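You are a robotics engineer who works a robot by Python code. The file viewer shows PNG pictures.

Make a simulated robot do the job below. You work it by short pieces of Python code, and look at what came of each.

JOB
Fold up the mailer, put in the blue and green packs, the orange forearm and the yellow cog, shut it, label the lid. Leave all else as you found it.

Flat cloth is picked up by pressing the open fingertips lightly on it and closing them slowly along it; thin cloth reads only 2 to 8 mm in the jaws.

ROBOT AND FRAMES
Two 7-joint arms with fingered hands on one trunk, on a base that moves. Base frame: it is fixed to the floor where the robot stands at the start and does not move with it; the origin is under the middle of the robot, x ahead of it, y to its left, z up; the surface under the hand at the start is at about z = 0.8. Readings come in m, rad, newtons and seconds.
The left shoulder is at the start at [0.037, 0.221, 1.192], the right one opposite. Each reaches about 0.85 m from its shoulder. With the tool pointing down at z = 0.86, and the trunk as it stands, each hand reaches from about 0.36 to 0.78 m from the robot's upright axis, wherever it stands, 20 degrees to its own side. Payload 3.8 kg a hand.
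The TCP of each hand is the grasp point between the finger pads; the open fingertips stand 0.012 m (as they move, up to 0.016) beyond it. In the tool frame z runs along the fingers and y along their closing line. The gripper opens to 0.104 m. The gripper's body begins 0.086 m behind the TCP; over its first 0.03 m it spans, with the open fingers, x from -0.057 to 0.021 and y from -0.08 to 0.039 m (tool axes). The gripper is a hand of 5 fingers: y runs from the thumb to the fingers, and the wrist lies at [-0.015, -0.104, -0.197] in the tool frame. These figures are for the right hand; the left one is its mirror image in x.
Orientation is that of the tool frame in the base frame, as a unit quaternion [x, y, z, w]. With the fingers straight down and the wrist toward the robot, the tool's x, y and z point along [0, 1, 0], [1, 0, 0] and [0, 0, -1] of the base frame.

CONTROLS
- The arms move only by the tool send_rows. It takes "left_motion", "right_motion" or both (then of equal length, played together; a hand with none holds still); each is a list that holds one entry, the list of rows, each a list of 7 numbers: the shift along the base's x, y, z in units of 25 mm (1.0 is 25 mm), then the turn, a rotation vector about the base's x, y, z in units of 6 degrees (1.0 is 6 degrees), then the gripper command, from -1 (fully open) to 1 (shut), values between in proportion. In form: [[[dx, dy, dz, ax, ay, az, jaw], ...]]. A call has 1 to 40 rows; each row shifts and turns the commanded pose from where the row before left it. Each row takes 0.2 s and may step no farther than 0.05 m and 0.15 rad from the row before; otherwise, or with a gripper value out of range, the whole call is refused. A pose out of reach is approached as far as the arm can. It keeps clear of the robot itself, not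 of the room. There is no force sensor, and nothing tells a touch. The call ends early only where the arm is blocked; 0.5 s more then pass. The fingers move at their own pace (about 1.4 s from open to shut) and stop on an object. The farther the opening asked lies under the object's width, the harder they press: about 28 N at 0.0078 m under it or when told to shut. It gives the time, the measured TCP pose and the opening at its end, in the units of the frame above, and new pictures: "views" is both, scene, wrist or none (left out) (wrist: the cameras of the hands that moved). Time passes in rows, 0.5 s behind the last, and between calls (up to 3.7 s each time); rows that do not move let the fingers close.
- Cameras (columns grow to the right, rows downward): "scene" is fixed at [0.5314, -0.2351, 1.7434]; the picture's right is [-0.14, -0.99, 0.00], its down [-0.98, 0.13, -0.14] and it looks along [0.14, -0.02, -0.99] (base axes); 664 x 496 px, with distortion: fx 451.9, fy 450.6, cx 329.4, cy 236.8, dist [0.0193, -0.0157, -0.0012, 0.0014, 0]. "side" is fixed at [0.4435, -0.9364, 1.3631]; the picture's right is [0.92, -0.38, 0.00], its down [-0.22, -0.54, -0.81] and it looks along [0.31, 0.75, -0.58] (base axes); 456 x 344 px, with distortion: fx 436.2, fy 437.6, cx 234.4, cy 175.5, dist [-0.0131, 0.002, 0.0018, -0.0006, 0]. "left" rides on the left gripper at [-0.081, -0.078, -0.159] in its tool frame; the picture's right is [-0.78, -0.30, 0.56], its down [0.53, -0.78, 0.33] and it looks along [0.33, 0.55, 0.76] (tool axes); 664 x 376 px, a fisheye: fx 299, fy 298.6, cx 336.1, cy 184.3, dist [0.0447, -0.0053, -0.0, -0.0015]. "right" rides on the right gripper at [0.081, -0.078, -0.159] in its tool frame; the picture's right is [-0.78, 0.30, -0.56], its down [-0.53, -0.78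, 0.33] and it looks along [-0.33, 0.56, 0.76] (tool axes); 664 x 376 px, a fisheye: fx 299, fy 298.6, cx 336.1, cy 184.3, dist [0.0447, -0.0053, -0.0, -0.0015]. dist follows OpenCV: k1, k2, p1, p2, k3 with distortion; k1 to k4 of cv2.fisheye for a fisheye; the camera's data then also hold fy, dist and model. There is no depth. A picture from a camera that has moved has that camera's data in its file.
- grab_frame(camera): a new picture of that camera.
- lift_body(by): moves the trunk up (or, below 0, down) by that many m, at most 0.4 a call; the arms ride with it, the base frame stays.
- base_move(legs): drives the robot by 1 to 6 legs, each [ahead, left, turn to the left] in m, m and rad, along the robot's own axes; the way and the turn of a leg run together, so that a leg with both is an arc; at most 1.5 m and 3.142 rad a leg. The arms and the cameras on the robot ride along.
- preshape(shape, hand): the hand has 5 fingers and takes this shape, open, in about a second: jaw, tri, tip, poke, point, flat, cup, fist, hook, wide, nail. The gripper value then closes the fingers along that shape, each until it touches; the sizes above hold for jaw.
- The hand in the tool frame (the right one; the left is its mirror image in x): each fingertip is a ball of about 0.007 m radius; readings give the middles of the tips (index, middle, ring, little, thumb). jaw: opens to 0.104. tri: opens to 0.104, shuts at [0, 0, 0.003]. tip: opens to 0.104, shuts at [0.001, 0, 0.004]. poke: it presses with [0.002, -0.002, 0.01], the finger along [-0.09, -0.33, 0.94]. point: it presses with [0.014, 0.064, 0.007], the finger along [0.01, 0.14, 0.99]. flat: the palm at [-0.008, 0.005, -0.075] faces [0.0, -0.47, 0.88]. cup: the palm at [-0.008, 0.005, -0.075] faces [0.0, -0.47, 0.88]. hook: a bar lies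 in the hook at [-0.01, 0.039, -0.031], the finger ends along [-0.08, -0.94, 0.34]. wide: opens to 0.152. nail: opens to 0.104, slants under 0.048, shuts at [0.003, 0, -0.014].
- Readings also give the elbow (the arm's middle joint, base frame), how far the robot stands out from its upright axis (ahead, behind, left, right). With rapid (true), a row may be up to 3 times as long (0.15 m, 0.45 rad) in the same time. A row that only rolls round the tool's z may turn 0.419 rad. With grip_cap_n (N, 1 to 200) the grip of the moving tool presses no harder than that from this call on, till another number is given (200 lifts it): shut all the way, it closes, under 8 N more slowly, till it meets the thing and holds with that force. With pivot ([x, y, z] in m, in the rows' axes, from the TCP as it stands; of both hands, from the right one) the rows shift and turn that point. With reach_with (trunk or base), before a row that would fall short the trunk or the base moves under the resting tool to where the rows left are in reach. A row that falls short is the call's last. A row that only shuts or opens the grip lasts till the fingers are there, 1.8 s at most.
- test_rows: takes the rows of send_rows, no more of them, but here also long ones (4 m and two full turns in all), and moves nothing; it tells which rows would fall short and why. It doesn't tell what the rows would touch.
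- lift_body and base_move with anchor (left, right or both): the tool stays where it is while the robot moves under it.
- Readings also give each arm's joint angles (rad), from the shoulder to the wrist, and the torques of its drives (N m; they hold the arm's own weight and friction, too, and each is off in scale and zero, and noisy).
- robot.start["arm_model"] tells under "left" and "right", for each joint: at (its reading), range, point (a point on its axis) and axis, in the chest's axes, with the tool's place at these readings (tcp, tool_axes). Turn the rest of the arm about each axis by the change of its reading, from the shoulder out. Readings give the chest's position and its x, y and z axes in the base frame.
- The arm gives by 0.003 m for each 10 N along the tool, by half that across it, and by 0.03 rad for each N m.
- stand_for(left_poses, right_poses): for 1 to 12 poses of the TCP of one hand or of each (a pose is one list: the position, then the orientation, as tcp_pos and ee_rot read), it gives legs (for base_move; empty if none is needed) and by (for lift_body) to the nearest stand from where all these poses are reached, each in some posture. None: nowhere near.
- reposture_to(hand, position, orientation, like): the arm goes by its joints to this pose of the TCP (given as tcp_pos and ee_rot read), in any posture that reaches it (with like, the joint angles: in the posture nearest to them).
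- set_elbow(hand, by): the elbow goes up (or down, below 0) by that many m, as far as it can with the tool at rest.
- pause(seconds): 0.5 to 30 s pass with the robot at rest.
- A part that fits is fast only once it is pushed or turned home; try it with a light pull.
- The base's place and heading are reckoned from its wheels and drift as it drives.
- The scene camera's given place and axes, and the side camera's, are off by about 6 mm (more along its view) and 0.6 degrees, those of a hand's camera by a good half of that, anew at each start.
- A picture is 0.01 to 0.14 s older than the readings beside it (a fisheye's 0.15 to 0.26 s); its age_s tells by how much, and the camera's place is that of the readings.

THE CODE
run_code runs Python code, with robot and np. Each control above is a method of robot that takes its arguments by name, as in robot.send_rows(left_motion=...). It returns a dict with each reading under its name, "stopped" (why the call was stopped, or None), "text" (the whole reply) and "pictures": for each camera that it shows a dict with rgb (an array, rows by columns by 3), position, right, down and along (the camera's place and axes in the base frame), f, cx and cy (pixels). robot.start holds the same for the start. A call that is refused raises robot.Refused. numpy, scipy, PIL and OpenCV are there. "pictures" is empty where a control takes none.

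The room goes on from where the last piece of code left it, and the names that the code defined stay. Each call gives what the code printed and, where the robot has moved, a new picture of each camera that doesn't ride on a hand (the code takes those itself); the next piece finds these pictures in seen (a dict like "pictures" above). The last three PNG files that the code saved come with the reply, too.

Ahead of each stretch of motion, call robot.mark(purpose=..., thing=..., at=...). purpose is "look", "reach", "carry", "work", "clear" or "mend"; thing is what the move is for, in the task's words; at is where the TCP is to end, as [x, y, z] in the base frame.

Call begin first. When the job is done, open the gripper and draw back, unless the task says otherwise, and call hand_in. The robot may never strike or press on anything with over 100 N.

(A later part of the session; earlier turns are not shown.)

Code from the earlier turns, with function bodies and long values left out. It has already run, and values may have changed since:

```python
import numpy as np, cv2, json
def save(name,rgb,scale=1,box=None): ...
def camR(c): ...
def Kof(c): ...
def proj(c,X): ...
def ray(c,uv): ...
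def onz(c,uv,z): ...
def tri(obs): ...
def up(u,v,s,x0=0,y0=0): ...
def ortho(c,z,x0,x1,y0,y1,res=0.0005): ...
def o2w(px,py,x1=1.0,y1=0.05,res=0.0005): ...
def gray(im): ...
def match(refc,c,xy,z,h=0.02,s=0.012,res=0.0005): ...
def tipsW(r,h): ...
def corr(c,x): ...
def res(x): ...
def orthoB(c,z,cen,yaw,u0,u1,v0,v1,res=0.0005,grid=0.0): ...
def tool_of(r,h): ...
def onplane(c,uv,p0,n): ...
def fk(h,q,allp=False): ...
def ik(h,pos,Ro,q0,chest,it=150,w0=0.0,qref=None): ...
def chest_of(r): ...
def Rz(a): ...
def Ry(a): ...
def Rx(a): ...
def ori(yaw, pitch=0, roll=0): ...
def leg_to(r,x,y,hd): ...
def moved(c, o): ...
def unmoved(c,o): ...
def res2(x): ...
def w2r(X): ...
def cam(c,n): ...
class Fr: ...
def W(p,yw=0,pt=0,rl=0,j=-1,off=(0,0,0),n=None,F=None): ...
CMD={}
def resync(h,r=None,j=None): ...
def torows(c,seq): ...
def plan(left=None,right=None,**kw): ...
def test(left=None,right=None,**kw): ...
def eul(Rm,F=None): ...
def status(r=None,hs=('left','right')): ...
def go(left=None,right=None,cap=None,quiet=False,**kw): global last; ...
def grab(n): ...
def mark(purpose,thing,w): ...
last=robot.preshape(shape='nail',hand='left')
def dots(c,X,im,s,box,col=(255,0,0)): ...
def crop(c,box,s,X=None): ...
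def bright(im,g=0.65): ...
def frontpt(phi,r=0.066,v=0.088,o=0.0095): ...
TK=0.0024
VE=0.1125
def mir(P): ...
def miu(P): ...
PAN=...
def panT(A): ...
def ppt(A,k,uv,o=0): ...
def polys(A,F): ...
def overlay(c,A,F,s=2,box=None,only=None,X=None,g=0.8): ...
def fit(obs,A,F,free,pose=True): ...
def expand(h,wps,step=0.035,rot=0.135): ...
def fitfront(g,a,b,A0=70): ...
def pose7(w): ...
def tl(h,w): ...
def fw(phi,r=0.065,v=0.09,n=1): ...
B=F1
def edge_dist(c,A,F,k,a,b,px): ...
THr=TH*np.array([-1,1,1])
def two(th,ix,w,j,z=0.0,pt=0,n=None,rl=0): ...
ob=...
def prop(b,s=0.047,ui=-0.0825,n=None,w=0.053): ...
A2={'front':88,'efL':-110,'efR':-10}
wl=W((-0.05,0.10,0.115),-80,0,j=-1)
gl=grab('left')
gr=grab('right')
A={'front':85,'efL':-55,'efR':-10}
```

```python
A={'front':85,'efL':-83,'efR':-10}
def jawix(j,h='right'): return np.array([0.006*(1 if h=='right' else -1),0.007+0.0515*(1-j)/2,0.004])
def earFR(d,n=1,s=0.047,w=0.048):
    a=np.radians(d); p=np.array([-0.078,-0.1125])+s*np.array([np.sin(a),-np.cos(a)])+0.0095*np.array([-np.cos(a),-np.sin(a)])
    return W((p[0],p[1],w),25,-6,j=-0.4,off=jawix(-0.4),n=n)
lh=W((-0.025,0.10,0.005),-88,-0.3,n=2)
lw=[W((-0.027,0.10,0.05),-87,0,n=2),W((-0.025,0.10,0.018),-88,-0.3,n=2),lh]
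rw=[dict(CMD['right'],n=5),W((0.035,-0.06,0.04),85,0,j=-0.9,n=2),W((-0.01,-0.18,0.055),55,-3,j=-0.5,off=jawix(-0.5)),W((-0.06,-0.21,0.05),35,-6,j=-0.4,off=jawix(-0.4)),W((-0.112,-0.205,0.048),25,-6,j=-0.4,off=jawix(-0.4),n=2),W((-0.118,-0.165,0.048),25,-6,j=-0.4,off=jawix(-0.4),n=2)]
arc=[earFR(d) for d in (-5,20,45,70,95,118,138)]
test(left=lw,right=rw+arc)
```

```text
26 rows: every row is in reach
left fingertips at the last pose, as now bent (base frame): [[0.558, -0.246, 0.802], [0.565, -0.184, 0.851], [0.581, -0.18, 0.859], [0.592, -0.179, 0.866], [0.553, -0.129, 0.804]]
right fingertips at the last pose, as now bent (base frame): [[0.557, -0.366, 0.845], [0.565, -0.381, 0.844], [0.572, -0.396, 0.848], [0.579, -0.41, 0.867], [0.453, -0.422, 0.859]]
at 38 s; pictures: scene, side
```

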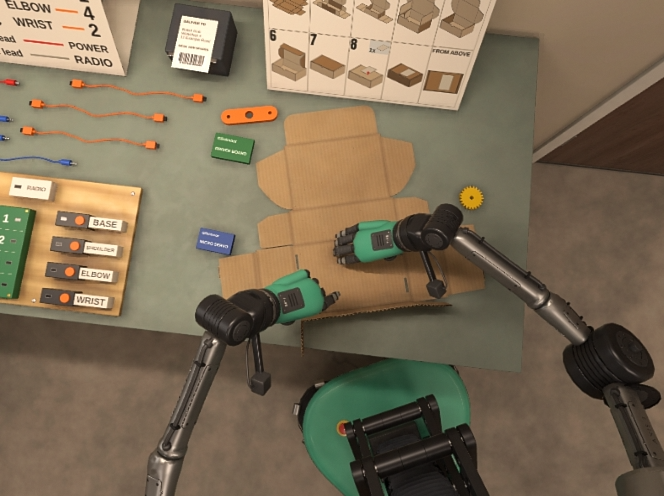

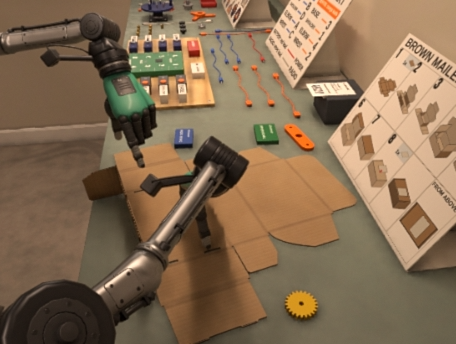

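```python
MCP=np.array([[0.014,0.030,-0.081],[-0.011,0.036,-0.080],[-0.031,0.031,-0.086],[-0.048,0.024,-0.094]])
FL=[(0.048,0.027,0.013),(0.050,0.030,0.013),(0.050,0.030,0.013),(0.045,0.022,0.013)]
JO=np.array([[0.006,0.0585,0.003],[-0.011,0.059,0.004],[-0.028,0.06,0],[-0.043,0.057,-0.019],[0,-0.059,0.002]])
JS=np.array([[0.006,0.007,0.004],[-0.011,0.007,0.004],[-0.027,0.008,0],[-0.042,0.01,-0.012],[0,-0.008,0.003]])
CURL=np.array([[-0.009,-0.004,-0.047],[-0.0245,-0.007,-0.055],[-0.036,-0.008,-0.062]])
def tips_model(shape,j):
    t=(1-j)/2; T=JS+(JO-JS)*t; T=T.copy()
    if shape=='wide':
        T[:,1]=np.sign(JO[:,1])*(0.008+0.076*t); T[:,2]=JO[:,2]-0.016*t**3
    if shape in('nail','tip'):
        T[1:4]=CURL; T[0,0]=0.001
    if shape=='tri': T[2:4]=CURL[1:]
    if shape=='nail':
        z=np.interp(t,[0,0.46,0.66,1],[-0.014,-0.014,0.004,0.002]); T[0,2]=T[4,2]=z; T[0,0]=T[4,0]=0.002
    return T
from functools import lru_cache
@lru_cache(maxsize=4000)
def spheres(shape,j):
    T=tips_model(shape,j); out=[]
    def seg(nm,a,b,ra,rb,n):
        for t in np.linspace(0,1,n): out.append((nm,*(a+(b-a)*t),ra+(rb-ra)*t))
    for i,nm in enumerate(('idx','mid','ring','lit')):
        m=MCP[i]; d=T[i]-m; Ld=np.linalg.norm(d); a,b,c=FL[i]
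        ths=np.linspace(0,1.9,96); z=a+b*np.exp(1j*ths)+c*np.exp(2.045j*ths); k=np.argmin(np.abs(np.abs(z)-Ld)); th=ths[k]; ph=-np.angle(z[k]); sc_=Ld/abs(z[k])
        e1=d/Ld; e2=np.cross([1.,0,0],e1); e2/=np.linalg.norm(e2)   # toward the palm side
        f=lambda w: m+sc_*((w*np.exp(1j*ph)).real*e1+(w*np.exp(1j*ph)).imag*e2)
        pip,dip=f(a+0j),f(a+b*np.exp(1j*th))
        seg(nm+'P',m,pip,0.010,0.009,6); seg(nm+'M',pip,dip,0.009,0.008,4); seg(nm+'T',dip,T[i],0.008,0.007,3)
        seg('palm',m,np.array([m[0]*0.7-0.005,-0.045,-0.128]),0.013,0.02,8)
    m=np.array([0.005,-0.028,-0.091]); d=T[4]-m; Ld=min(np.linalg.norm(d),0.0979); e1=d/np.linalg.norm(d); e2=np.cross([1.,0,0],e1); e2/=np.linalg.norm(e2)
    x=(0.075**2-0.023**2+Ld**2)/(2*Ld); ip=m+x*e1+np.sqrt(max(0.075**2-x*x,0))*e2; mp=m+(ip-m)*0.55
    seg('thB',m,mp,0.017,0.012,5); seg('thP',mp,ip,0.011,0.009,5); seg('thT',ip,T[4],0.009,0.008,4)
    seg('wrist',np.array([-0.015,-0.058,-0.147]),np.array([-0.015,-0.104,-0.197]),0.038,0.045,5)
    seg('cam',np.array([0.085,-0.085,-0.168]),np.array([0.085,-0.085,-0.168]),0.027,0.027,1); seg('stalk',np.array([0.085,-0.085,-0.168]),np.array([0,-0.09,-0.18]),0.01,0.01,6)
    return [o[0] for o in out],np.array([o[1:4] for o in out]),np.array([o[4] for o in out])
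def handW(h,w,shape):
    nm,X,r=spheres(shape,round(float(w['j']),2)); X=X*np.array([1 if h=='right' else -1,1,1])
    return nm,X@w['R'].T+w['p'],r
def polydist(Q,poly):
    poly=np.array(poly); a=poly; b=np.roll(poly,-1,0); d=b-a
    t=np.clip(((Q[:,None,:2]-a)*d).sum(2)/(d*d).sum(1),0,1); e=np.linalg.norm(Q[:,None,:2]-a-t[...,None]*d,axis=2).min(1)
    x,y=Q[:,0:1],Q[:,1:2]; cr=((a[:,1]>y)!=(b[:,1]>y))&(x<(b[:,0]-a[:,0])*(y-a[:,1])/(b[:,1]-a[:,1]+1e-12)+a[:,0])
    e[cr.sum(1)%2==1]=0; return np.hypot(e,Q[:,2])
def clear(h,w,shape,A,F=None,lim=0.004,other=None,skip=()):
    F=F or B; nm,X,r=handW(h,w,shape); Xb=F.b(X); T=panT(A); res=[]
    for k,v in PAN.items():
        if k in skip: continue
        d=polydist((Xb-T[k][1])@T[k][0],v[3])-r-TK/2; i=d.argmin()
        if d[i]<lim: res.append(f'{k}:{nm[i]} {d[i]*1000:.0f}')
    d=Xb[:,2]-r; i=d.argmin()
    if d[i]<lim: res.append(f'table:{nm[i]} {d[i]*1000:.0f}')
    if other is not None:
        n2,X2,r2=handW('left' if h=='right' else 'right',*other); d=np.linalg.norm(X[:,None]-X2,axis=2)-r[:,None]-r2; i,k=np.unravel_index(d.argmin(),d.shape)
        if d[i,k]<0.02: res.append(f'OTHER {nm[i]}/{n2[k]} {d[i,k]*1000:.0f}')
    return res
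def chk(h,wps,shape,A,other=None,lim=0.004,skip=()):
    for i,s in enumerate(expand(h,wps)):
        c=clear(h,s,shape,A,other=other,lim=lim,skip=skip)
        if c: print(i,c)
chk('right',rw,'jaw',A,other=(lh,'jaw'),lim=0.006)
for d in (-5,20,45,70,95,118,138,160): print(d,clear('right',earFR(d),'jaw',dict(A,efR=d),other=(lh,'jaw')))
print(clear('left',lh,'jaw',dict(A,back=93,ebR=90),lim=0.02))
```

```text
0 ['base:midT -7', 'back:ringT 6', 'table:midT -5', 'OTHER midM/litT 16']
1 ['base:midT -7', 'back:ringT 6', 'table:midT -5', 'OTHER midM/litT 16']
2 ['base:midT -7', 'back:ringT 6', 'table:midT -5', 'OTHER midM/litT 16']
3 ['base:midT -7', 'back:ringT 6', 'table:midT -5', 'OTHER midM/litT 16']
4 ['base:midT -7', 'back:ringT 6', 'table:midT -5', 'OTHER midM/litT 16']
18 ['efR:midM 1']
-5 ['efR:midT -7']
20 ['efR:idxM -7']
45 ['efR:idxM -7']
70 ['efR:idxM -6']
95 ['efR:idxM -4']
118 ['efR:idxM -1']
138 ['efR:idxT 1']
160 ['efR:idxT 1']
['base:idxT -8', 'oL:thT -7', 'table:midT -6']
at 38 s; pictures: none, as the robot has not moved
```

```python
mark('reach','mailer front right ear',rw[-1])
last=robot.preshape(shape='jaw',hand='left')
go(left=lw,right=rw)
mark('work','mailer front right ear',arc[-1])
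go(right=arc)
gl=grab('left'); gr=grab('right'); A2=dict(A,efR=138); save('a.png',overlay(gl,A2,B)); save('b.png',overlay(gr,A2,B))
```

```text
t 44.2 19 rows
left jaw tcp [-0.0249  0.1     0.0137] ypr [-88.4   1.5   0.4] err mm [ 0.1 -0.   8.7] deg [-1.8 -0.5 -0.4] w 0.0933
   idx [-0.0291  0.0434  0.012 ] mid [-0.012   0.0415  0.0114] thumb [-0.0266  0.1575  0.0115] | tool idx [-0.0058, 0.0564, 0.0031] th [-0.0002, -0.0576, 0.0007]
   q [0.949, 0.583, -0.981, 1.292, 1.609, -1.29, -1.274] tau [8.32, 2.24, 0.84, -0.08, -1.34, 0.45, 0.07] elbow [-0.32  0.31  0.24]
right jaw tcp [-0.1523 -0.1893  0.0541] ypr [24.8 -5.9  0.3] err mm [ 1.6 -1.  -2.4] deg [ 0.3  0.1 -0.2] w 0.0737
   idx [-0.1165 -0.1659  0.0454] mid [-0.1082 -0.1812  0.0459] thumb [-0.1929 -0.2082  0.0556] | tool idx [0.0061, 0.043, 0.0043] th [-0.0001, -0.0447, 0.0031]
   q [0.286, 1.136, -0.723, 2.498, 0.511, -1.274, 0.89] tau [5.44, 8.41, 4.77, 3.06, -0.49, 0.51, -0.06] elbow [-0.34 -0.55  0.26]
t 46.1 7 rows
right jaw tcp [-0.0764 -0.1069  0.056 ] ypr [24.8 -6.   0.3] err mm [-1.   0.4 -0.5] deg [ 0.2  0.1 -0.2] w 0.0737
   idx [-0.0393 -0.0821  0.0477] mid [-0.0331 -0.0999  0.0472] thumb [-0.1169 -0.1258  0.0576] | tool idx [0.0069, 0.0447, 0.0037] th [-0.0001, -0.0447, 0.0031]
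   q [0.576, 0.698, -0.845, 2.155, 0.482, -1.454, 0.752] tau [9.36, 3.0, 4.77, 3.46, -0.33, 0.77, -0.07] elbow [-0.27 -0.45  0.19]
at 46 s; pictures: scene, side, a.png, b.png
```

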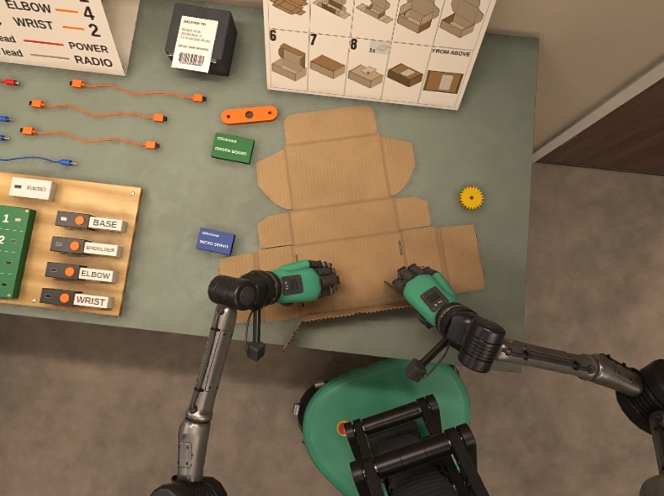

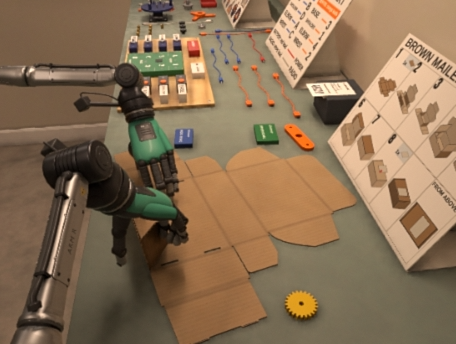

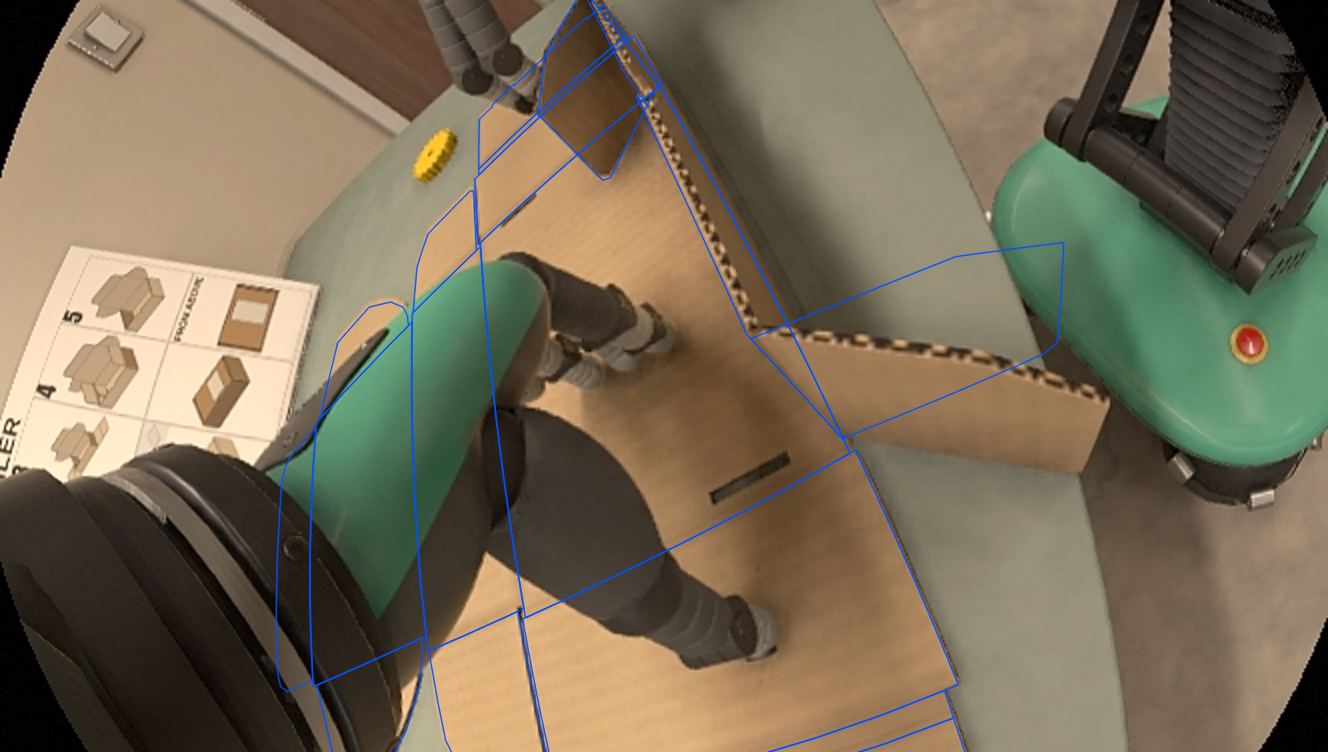

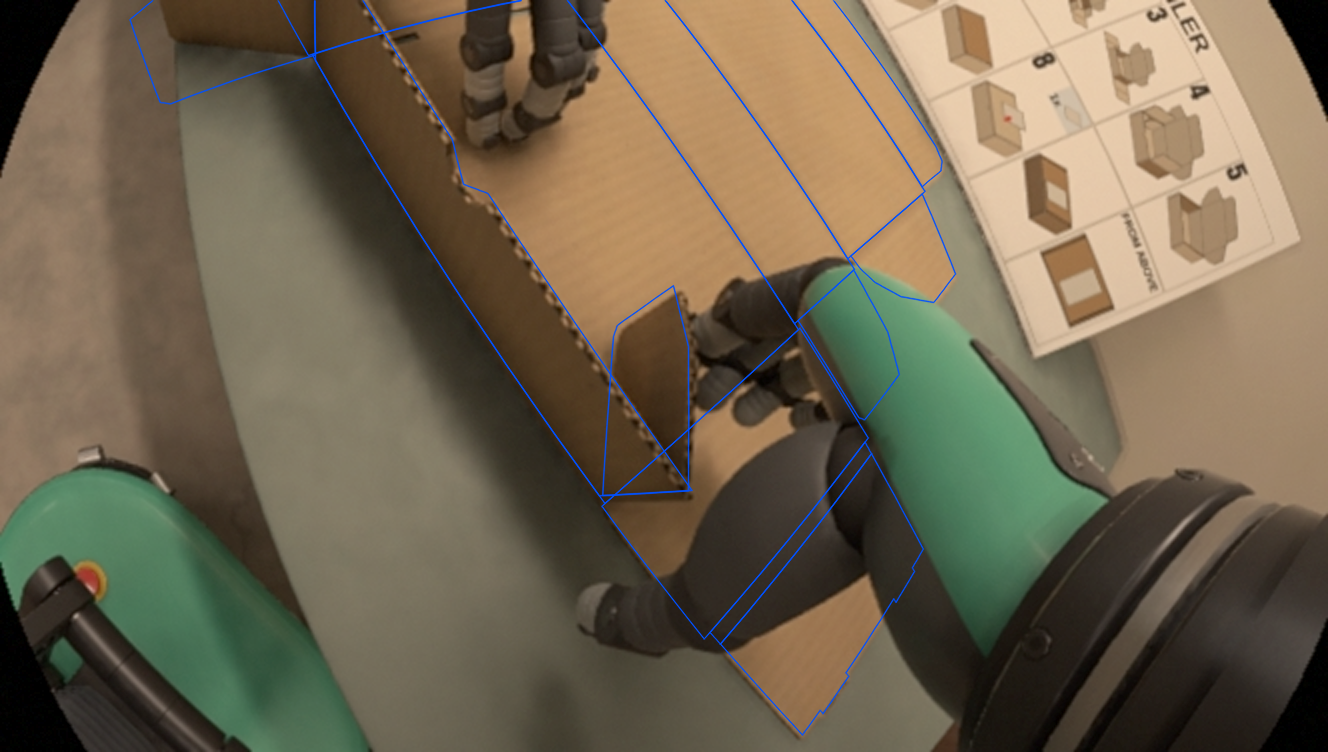

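```python
A={'front':83.5,'efL':-52,'efR':135}
go(right=[earFR(152),earFR(165)])
gl=grab('left'); gr=grab('right'); A2=dict(A,efR=160); save('a.png',overlay(gl,A2,B)); save('b.png',overlay(gr,A2,B))
```

```text
t 49.1 2 rows
right jaw tcp [-0.0932 -0.0944  0.0533] ypr [24.8 -5.8  0.2] err mm [-0.6 -1.5 -3.2] deg [ 0.3 -0.  -0.2] w 0.073
   idx [-0.0566 -0.0708  0.045 ] mid [-0.0498 -0.0874  0.0446] thumb [-0.1337 -0.1133  0.0548] | tool idx [0.0061, 0.0437, 0.0039] th [-0.0001, -0.0447, 0.0031]
   q [0.565, 0.667, -0.878, 2.182, 0.435, -1.487, 0.789] tau [8.86, 1.57, 4.34, 3.63, -0.23, 0.62, -0.08] elbow [-0.28 -0.44  0.18]
at 49 s; pictures: scene, side, a.png, b.png
```

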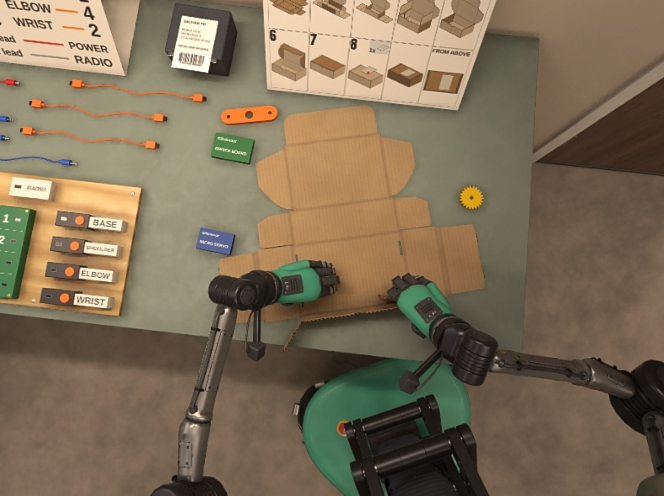

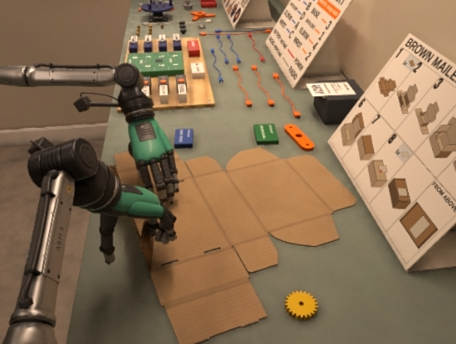

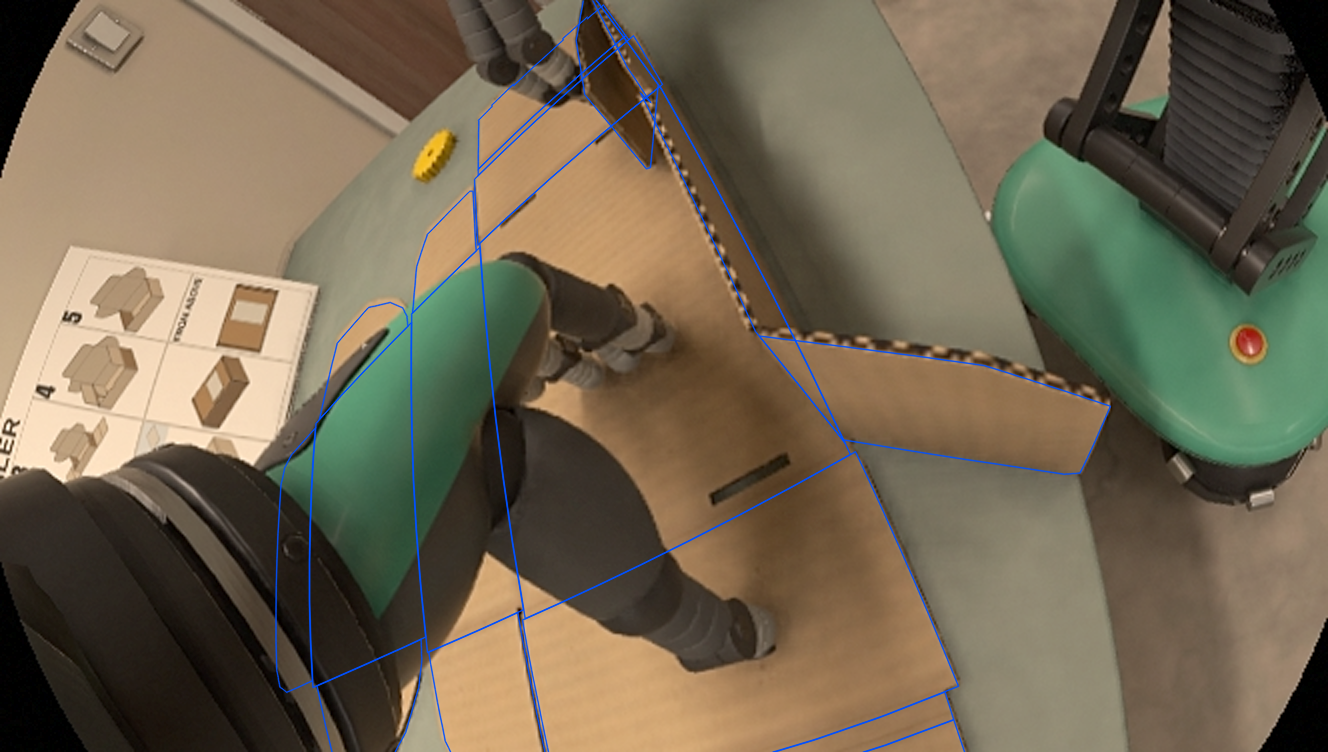

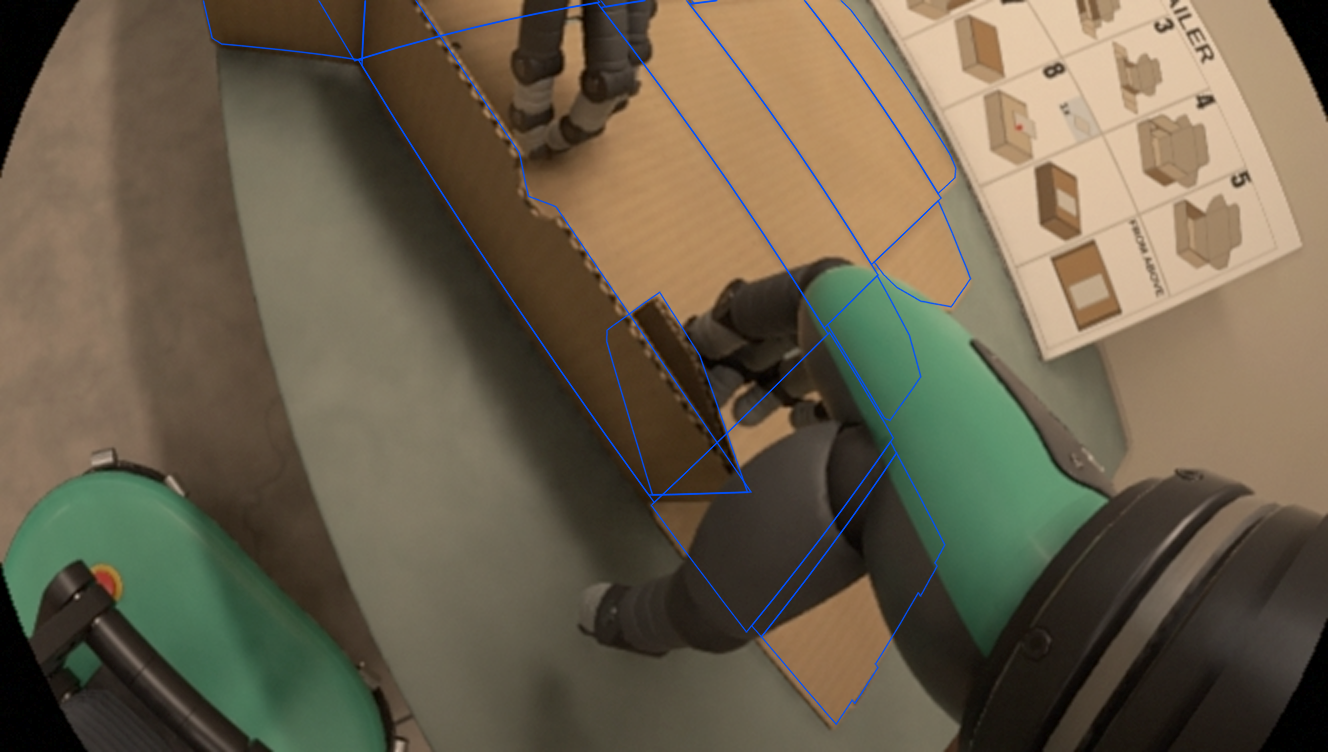

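```python
PT=12
pre=W((0.108,-0.197,0.022),86,PT,j=0.35,off=THr)
mark('clear','mailer front right ear',pre)
go(right=[earFR(140),earFR(112),earFR(85),earFR(62,s=0.05),W((0.0,-0.175,0.075),50,0,j=-0.4,off=jawix(-0.4))],quiet=True)
mark('reach','mailer back right ear',pre)
last=robot.preshape(shape='nail',hand='right'); CMD['right']['j']=-1
go(right=[W((0.06,-0.195,0.06),72,8,j=0.35,off=THr,n=4),dict(pre,n=3),dict(pre,n=1)])
print(last['right_fingertips'])
A={'front':83.5,'efL':-52,'efR':81}
gl=grab('left'); gr=grab('right'); save('a.png',overlay(gl,A,B)); save('b.png',overlay(gr,A,B))
```

```text
t 54.5 8 rows
right nail tcp [ 0.111  -0.1707  0.0108] ypr [86.  12.2  0.3] err mm [-0.9 -0.8 -3. ] deg [ 0.2  0.3 -0. ] w 0.0336
   idx [ 0.1109 -0.1505  0.0294] mid [ 0.1197 -0.1854  0.0569] thumb [ 0.1073 -0.1969  0.0203] | tool idx [0.0016, 0.0236, -0.0139] th [0.0019, -0.0238, -0.0148]
   q [0.942, 0.487, -0.691, 0.848, 1.655, -1.241, -1.41] tau [14.76, 4.69, 3.86, 3.53, 0.76, 0.28, 0.01] elbow [-0.2  -0.38  0.23]
[[0.0016, 0.0236, -0.0139], [-0.0095, -0.004, -0.0481], [-0.0248, -0.0077, -0.0548], [-0.0366, -0.0086, -0.0616], [0.0019, -0.0238, -0.0148]]
at 55 s; pictures: scene, side, a.png, b.png
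```

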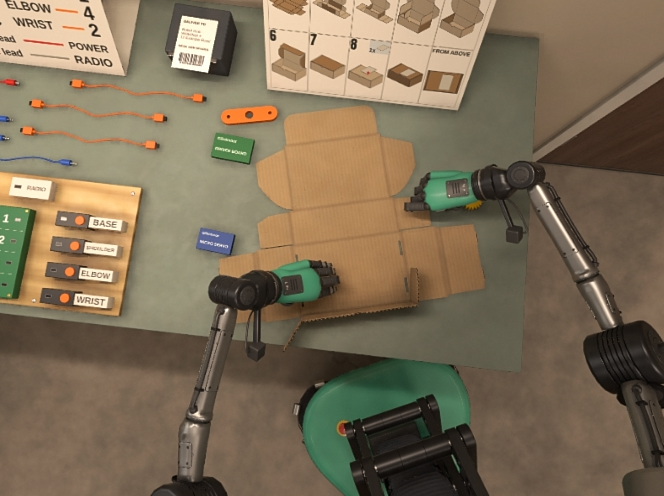

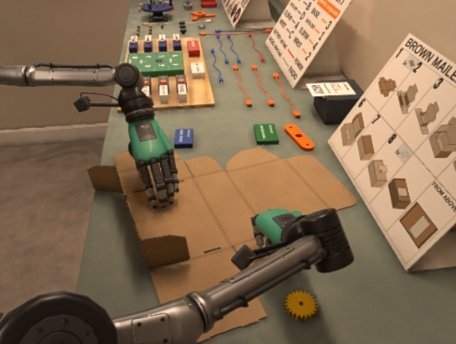

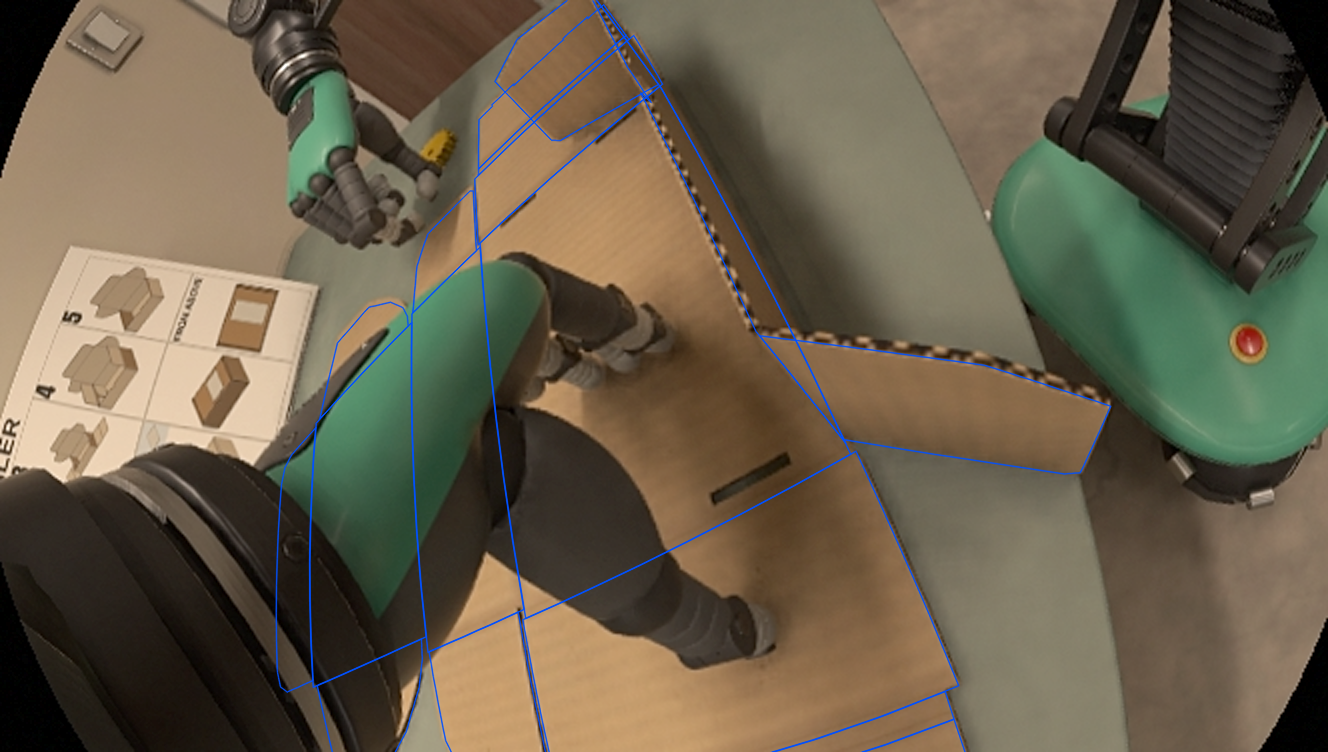

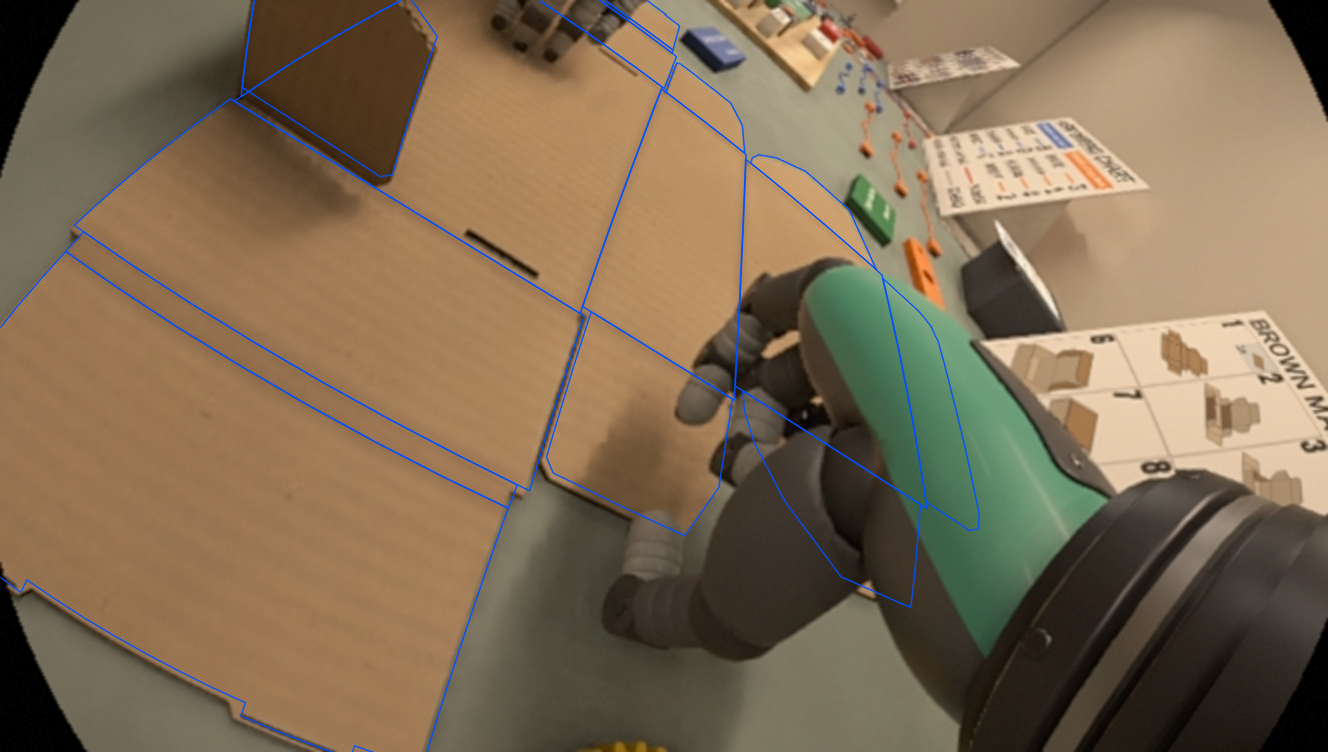

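```python
THr=np.array([0.002,-0.0240,-0.0146])
mark('work','mailer back right ear',W((0.108,-0.186,0.008),88,PT,j=0.35,off=THr))
go(right=[W((0.108,-0.195,0.0095),88,PT,j=0.35,off=THr,n=2)])
gr=grab('right'); save('b.png',overlay(gr,A,B,6,(240,170,400,340)))
```

```text
t 55.5 2 rows
right nail tcp [ 0.1111 -0.1699 -0.0022] ypr [87.9 12.2 -0.2] err mm [ 0.2 -1.3 -2.4] deg [ 0.2 -0.2 -0.1] w 0.0347
   idx [ 0.1102 -0.1497  0.0164] mid [ 0.1199 -0.1843  0.044 ] thumb [ 0.1081 -0.197   0.0079] | tool idx [0.0016, 0.0236, -0.0139] th [0.002, -0.0244, -0.0156]
   q [0.958, 0.452, -0.693, 0.773, 1.655, -1.258, -1.484] tau [14.25, 3.41, 2.76, 3.29, 0.63, 0.13, -0.06] elbow [-0.19 -0.38  0.23]
at 56 s; pictures: scene, side, b.png
```

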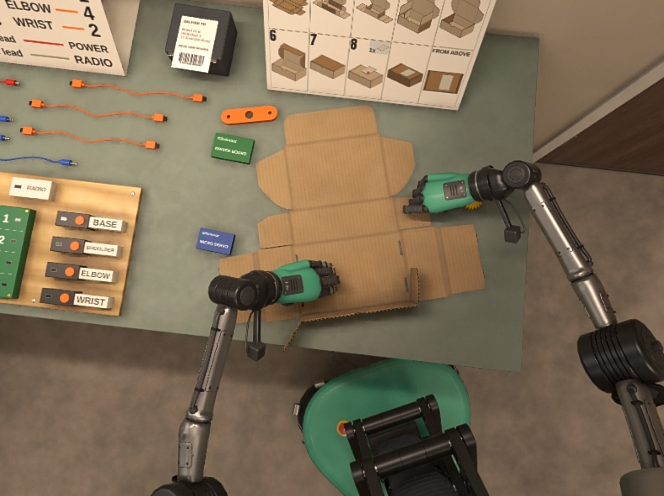

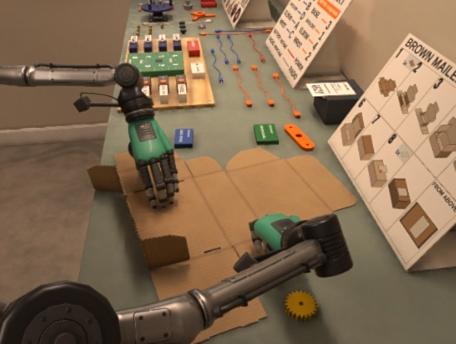

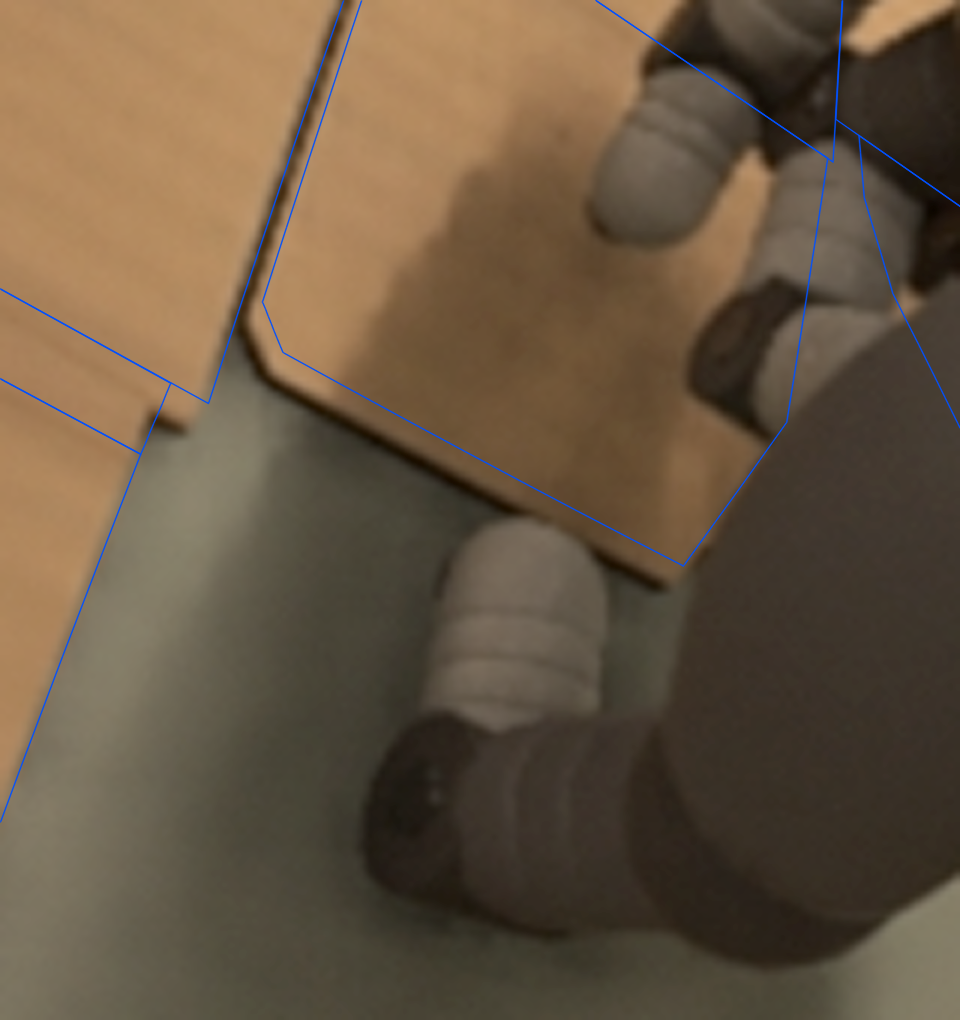

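```python
def notch(d,R=0.0705,pre=0.003,hv=-0.1125,u=0.108,pt=PT,n=1):
    a=np.radians(d); e=np.array([hv-(R-pre)*np.cos(a),0.00125+(R-pre)*np.sin(a)])
    p=np.radians(pt-12); o=np.array([-0.0058*np.cos(p)-0.0075*np.sin(p),0.0075*np.cos(p)-0.0058*np.sin(p)])
    return W((u,e[0]+o[0],e[1]+o[1]),88,pt,j=0.35,off=THr,n=n)
go(right=[notch(0,n=2),notch(0)])
g0=grab('right')
go(right=[notch(4),notch(10),notch(18,pt=14),notch(26,pt=17)])
gr=grab('right'); save('a.png',overlay(g0,A,B,6,(240,170,400,340))); save('b.png',overlay(gr,dict(A,ebR=26),B,6,(240,170,400,340)))
```

```text
t 58.2 3 rows
right nail tcp [ 0.1116 -0.1622  0.0004] ypr [87.8 11.8 -0.2] err mm [ 0.6 -2.8  0.9] deg [-0.2 -0.2 -0.2] w 0.0346
   idx [ 0.1107 -0.1419  0.0188] mid [ 0.1204 -0.1763  0.0467] thumb [ 0.1085 -0.1892  0.0107] | tool idx [0.0016, 0.0236, -0.0139] th [0.002, -0.0244, -0.0156]
   q [0.965, 0.438, -0.698, 0.766, 1.646, -1.251, -1.473] tau [13.2, 2.19, 2.16, 2.95, 0.55, 0.31, -0.04] elbow [-0.19 -0.37  0.23]
t 59.6 4 rows
right nail tcp [ 0.1118 -0.1562  0.0289] ypr [87.8 16.7  0. ] err mm [ 0.9 -3.7 -2. ] deg [-0.3  0.  -0.2] w 0.0354
   idx [ 0.111  -0.1375  0.049 ] mid [ 0.1206 -0.1742  0.0738] thumb [ 0.1089 -0.1855  0.0369] | tool idx [0.0016, 0.0236, -0.0139] th [0.0018, -0.0258, -0.0161]
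   q [0.949, 0.463, -0.646, 0.834, 1.693, -1.278, -1.45] tau [15.79, -0.36, 3.6, 4.1, 1.55, 0.18, -0.01] elbow [-0.2  -0.38  0.24]
at 60 s; pictures: scene, side, a.png, b.png
```

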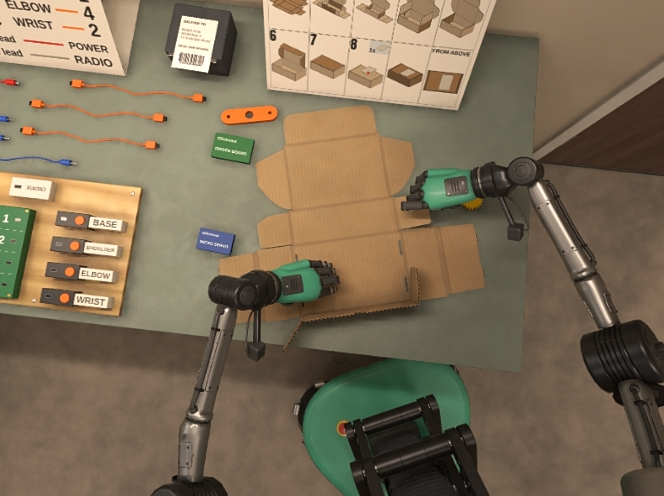

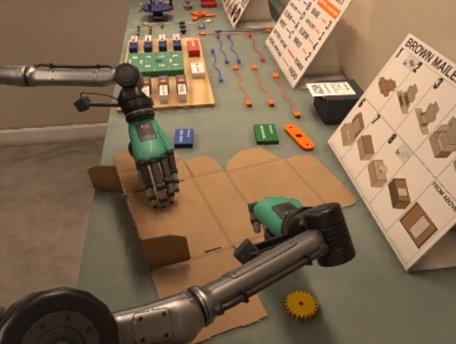

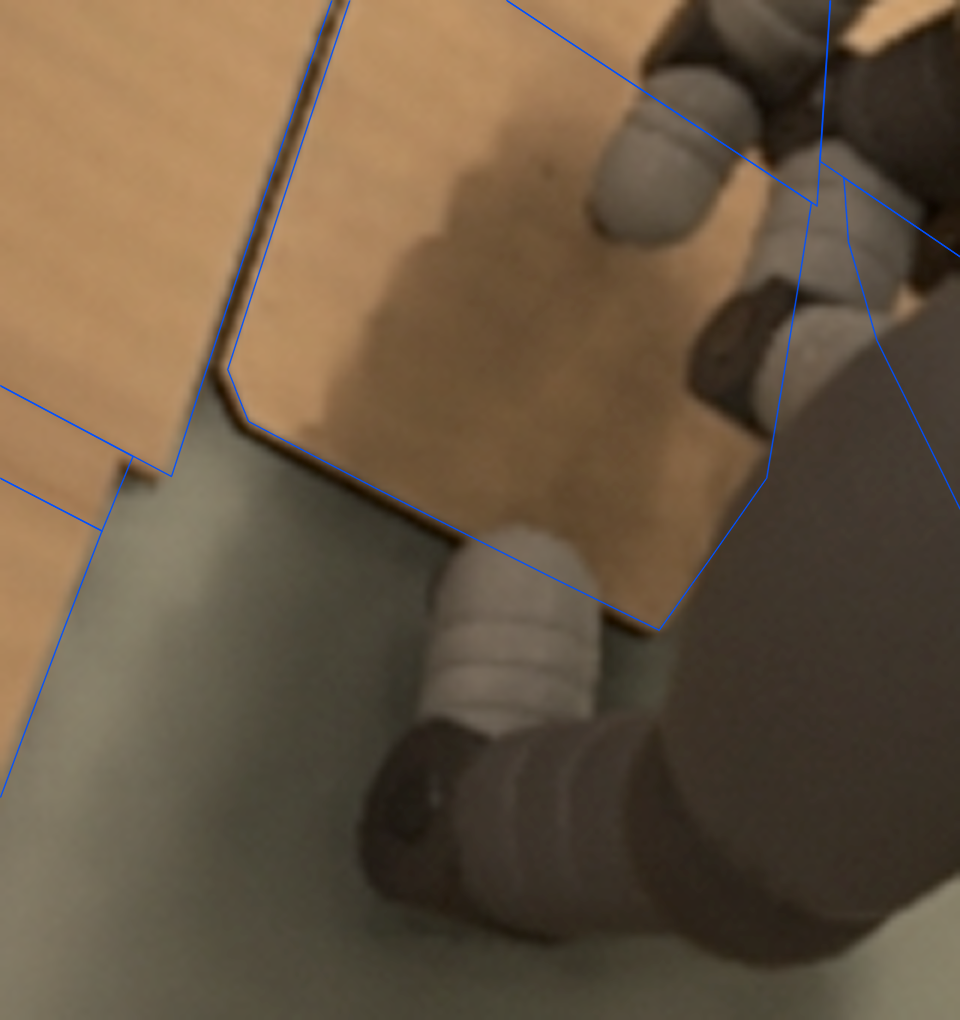

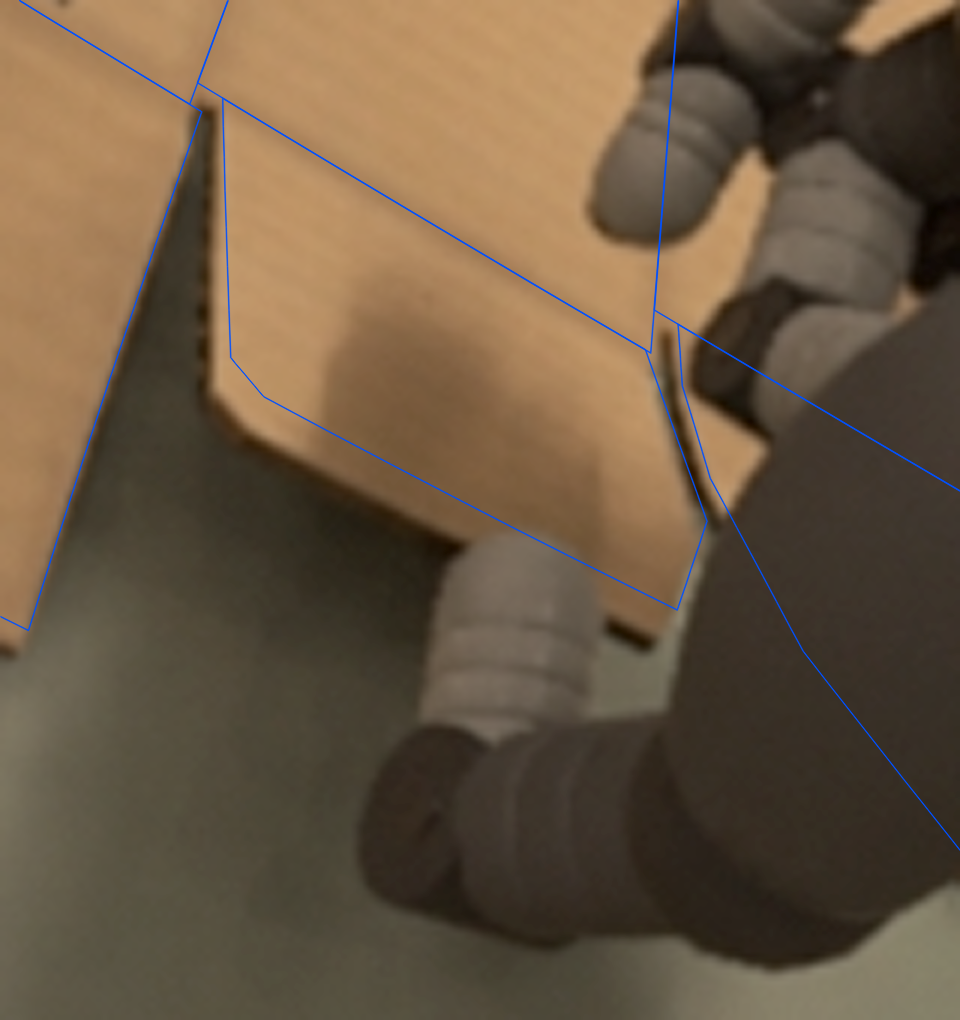

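```python
def face(d,r=0.059,hv=-0.1125,u=0.108,pt=10,n=1,o=0.0095):
    a=np.radians(d); return W((u,hv-r*np.cos(a)-o*np.sin(a),0.00125+r*np.sin(a)-o*np.cos(a)),88,pt,j=0.35,off=THr,n=n)
arc=[notch(38,pre=0.002,pt=20),notch(52,pre=0.0015,pt=23),notch(66,pre=0.0015,pt=26),notch(80,pre=0.001,pt=26),notch(93,pre=0.001,pt=24),face(106,0.068,pt=19),face(119,0.062,pt=14),face(133,0.06,pt=10),face(147,pt=7),face(157,pt=6),face(163,pt=6)]
for d,w in zip((38,52,66,80,93,106,119,133,147,157,163),arc): print(d,clear('right',w,'nail',dict(A,ebR=d),other=(lh,'jaw')))
mark('work','mailer back right ear',face(75,0.064))
go(right=arc)
g0=grab('right'); l0=grab('left')
go(right=[face(145,pt=6),face(122,0.06),face(100,0.062),face(84,0.064),face(72,0.066)])
gr=grab('right'); gl=grab('left'); save('a.png',overlay(g0,dict(A,ebR=163),B)); save('b.png',overlay(gr,dict(A,ebR=81),B)); save('c.png',overlay(gl,dict(A,ebR=81),B))
```

```text
38 ['ebR:thT -1']
52 ['ebR:thT -0']
66 ['ebR:thT -0']
80 ['ebR:thT 0']
93 ['ebR:thT 0']
106 ['ebR:thT 0']
119 ['ebR:thT 0']
133 ['ebR:thT 0']
147 ['ebR:thT 0']
157 ['ebR:thT -0']
163 ['ebR:thT -0']
t 62.4 11 rows
right nail tcp [ 0.1115 -0.0345  0.0145] ypr [88.  6. -0.] err mm [ 0.6 -1.  -1.1] deg [-0. -0.  0.] w 0.0347
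   idx [ 0.1106 -0.0124  0.0308] mid [ 0.1206 -0.0438  0.0619] thumb [ 0.1094 -0.0612  0.0266] | tool idx [0.0016, 0.0236, -0.0139] th [0.0011, -0.0254, -0.0148]
   q [1.108, 0.182, -0.848, 0.658, 1.492, -1.143, -1.251] tau [16.94, -1.27, 3.22, 3.41, 0.8, 0.4, -0.06] elbow [-0.17 -0.29  0.26]
t 64.1 5 rows
right nail tcp [ 0.1126 -0.1174  0.0506] ypr [87.9  9.9  0.1] err mm [ 1.6 -1.6 -0.3] deg [-0.1  0.1 -0.1] w 0.0345
   idx [ 0.1118 -0.0965  0.0683] mid [ 0.1217 -0.1299  0.0973] thumb [ 0.1107 -0.1438  0.0612] | tool idx [0.0016, 0.0236, -0.0139] th [0.0009, -0.0242, -0.015]
   q [1.028, 0.443, -0.78, 0.927, 1.611, -1.237, -1.251] tau [16.15, 2.06, 4.22, 3.09, 0.74, 0.22, -0.04] elbow [-0.19 -0.37  0.25]
at 64 s; pictures: scene, side, a.png, b.png, c.png
```

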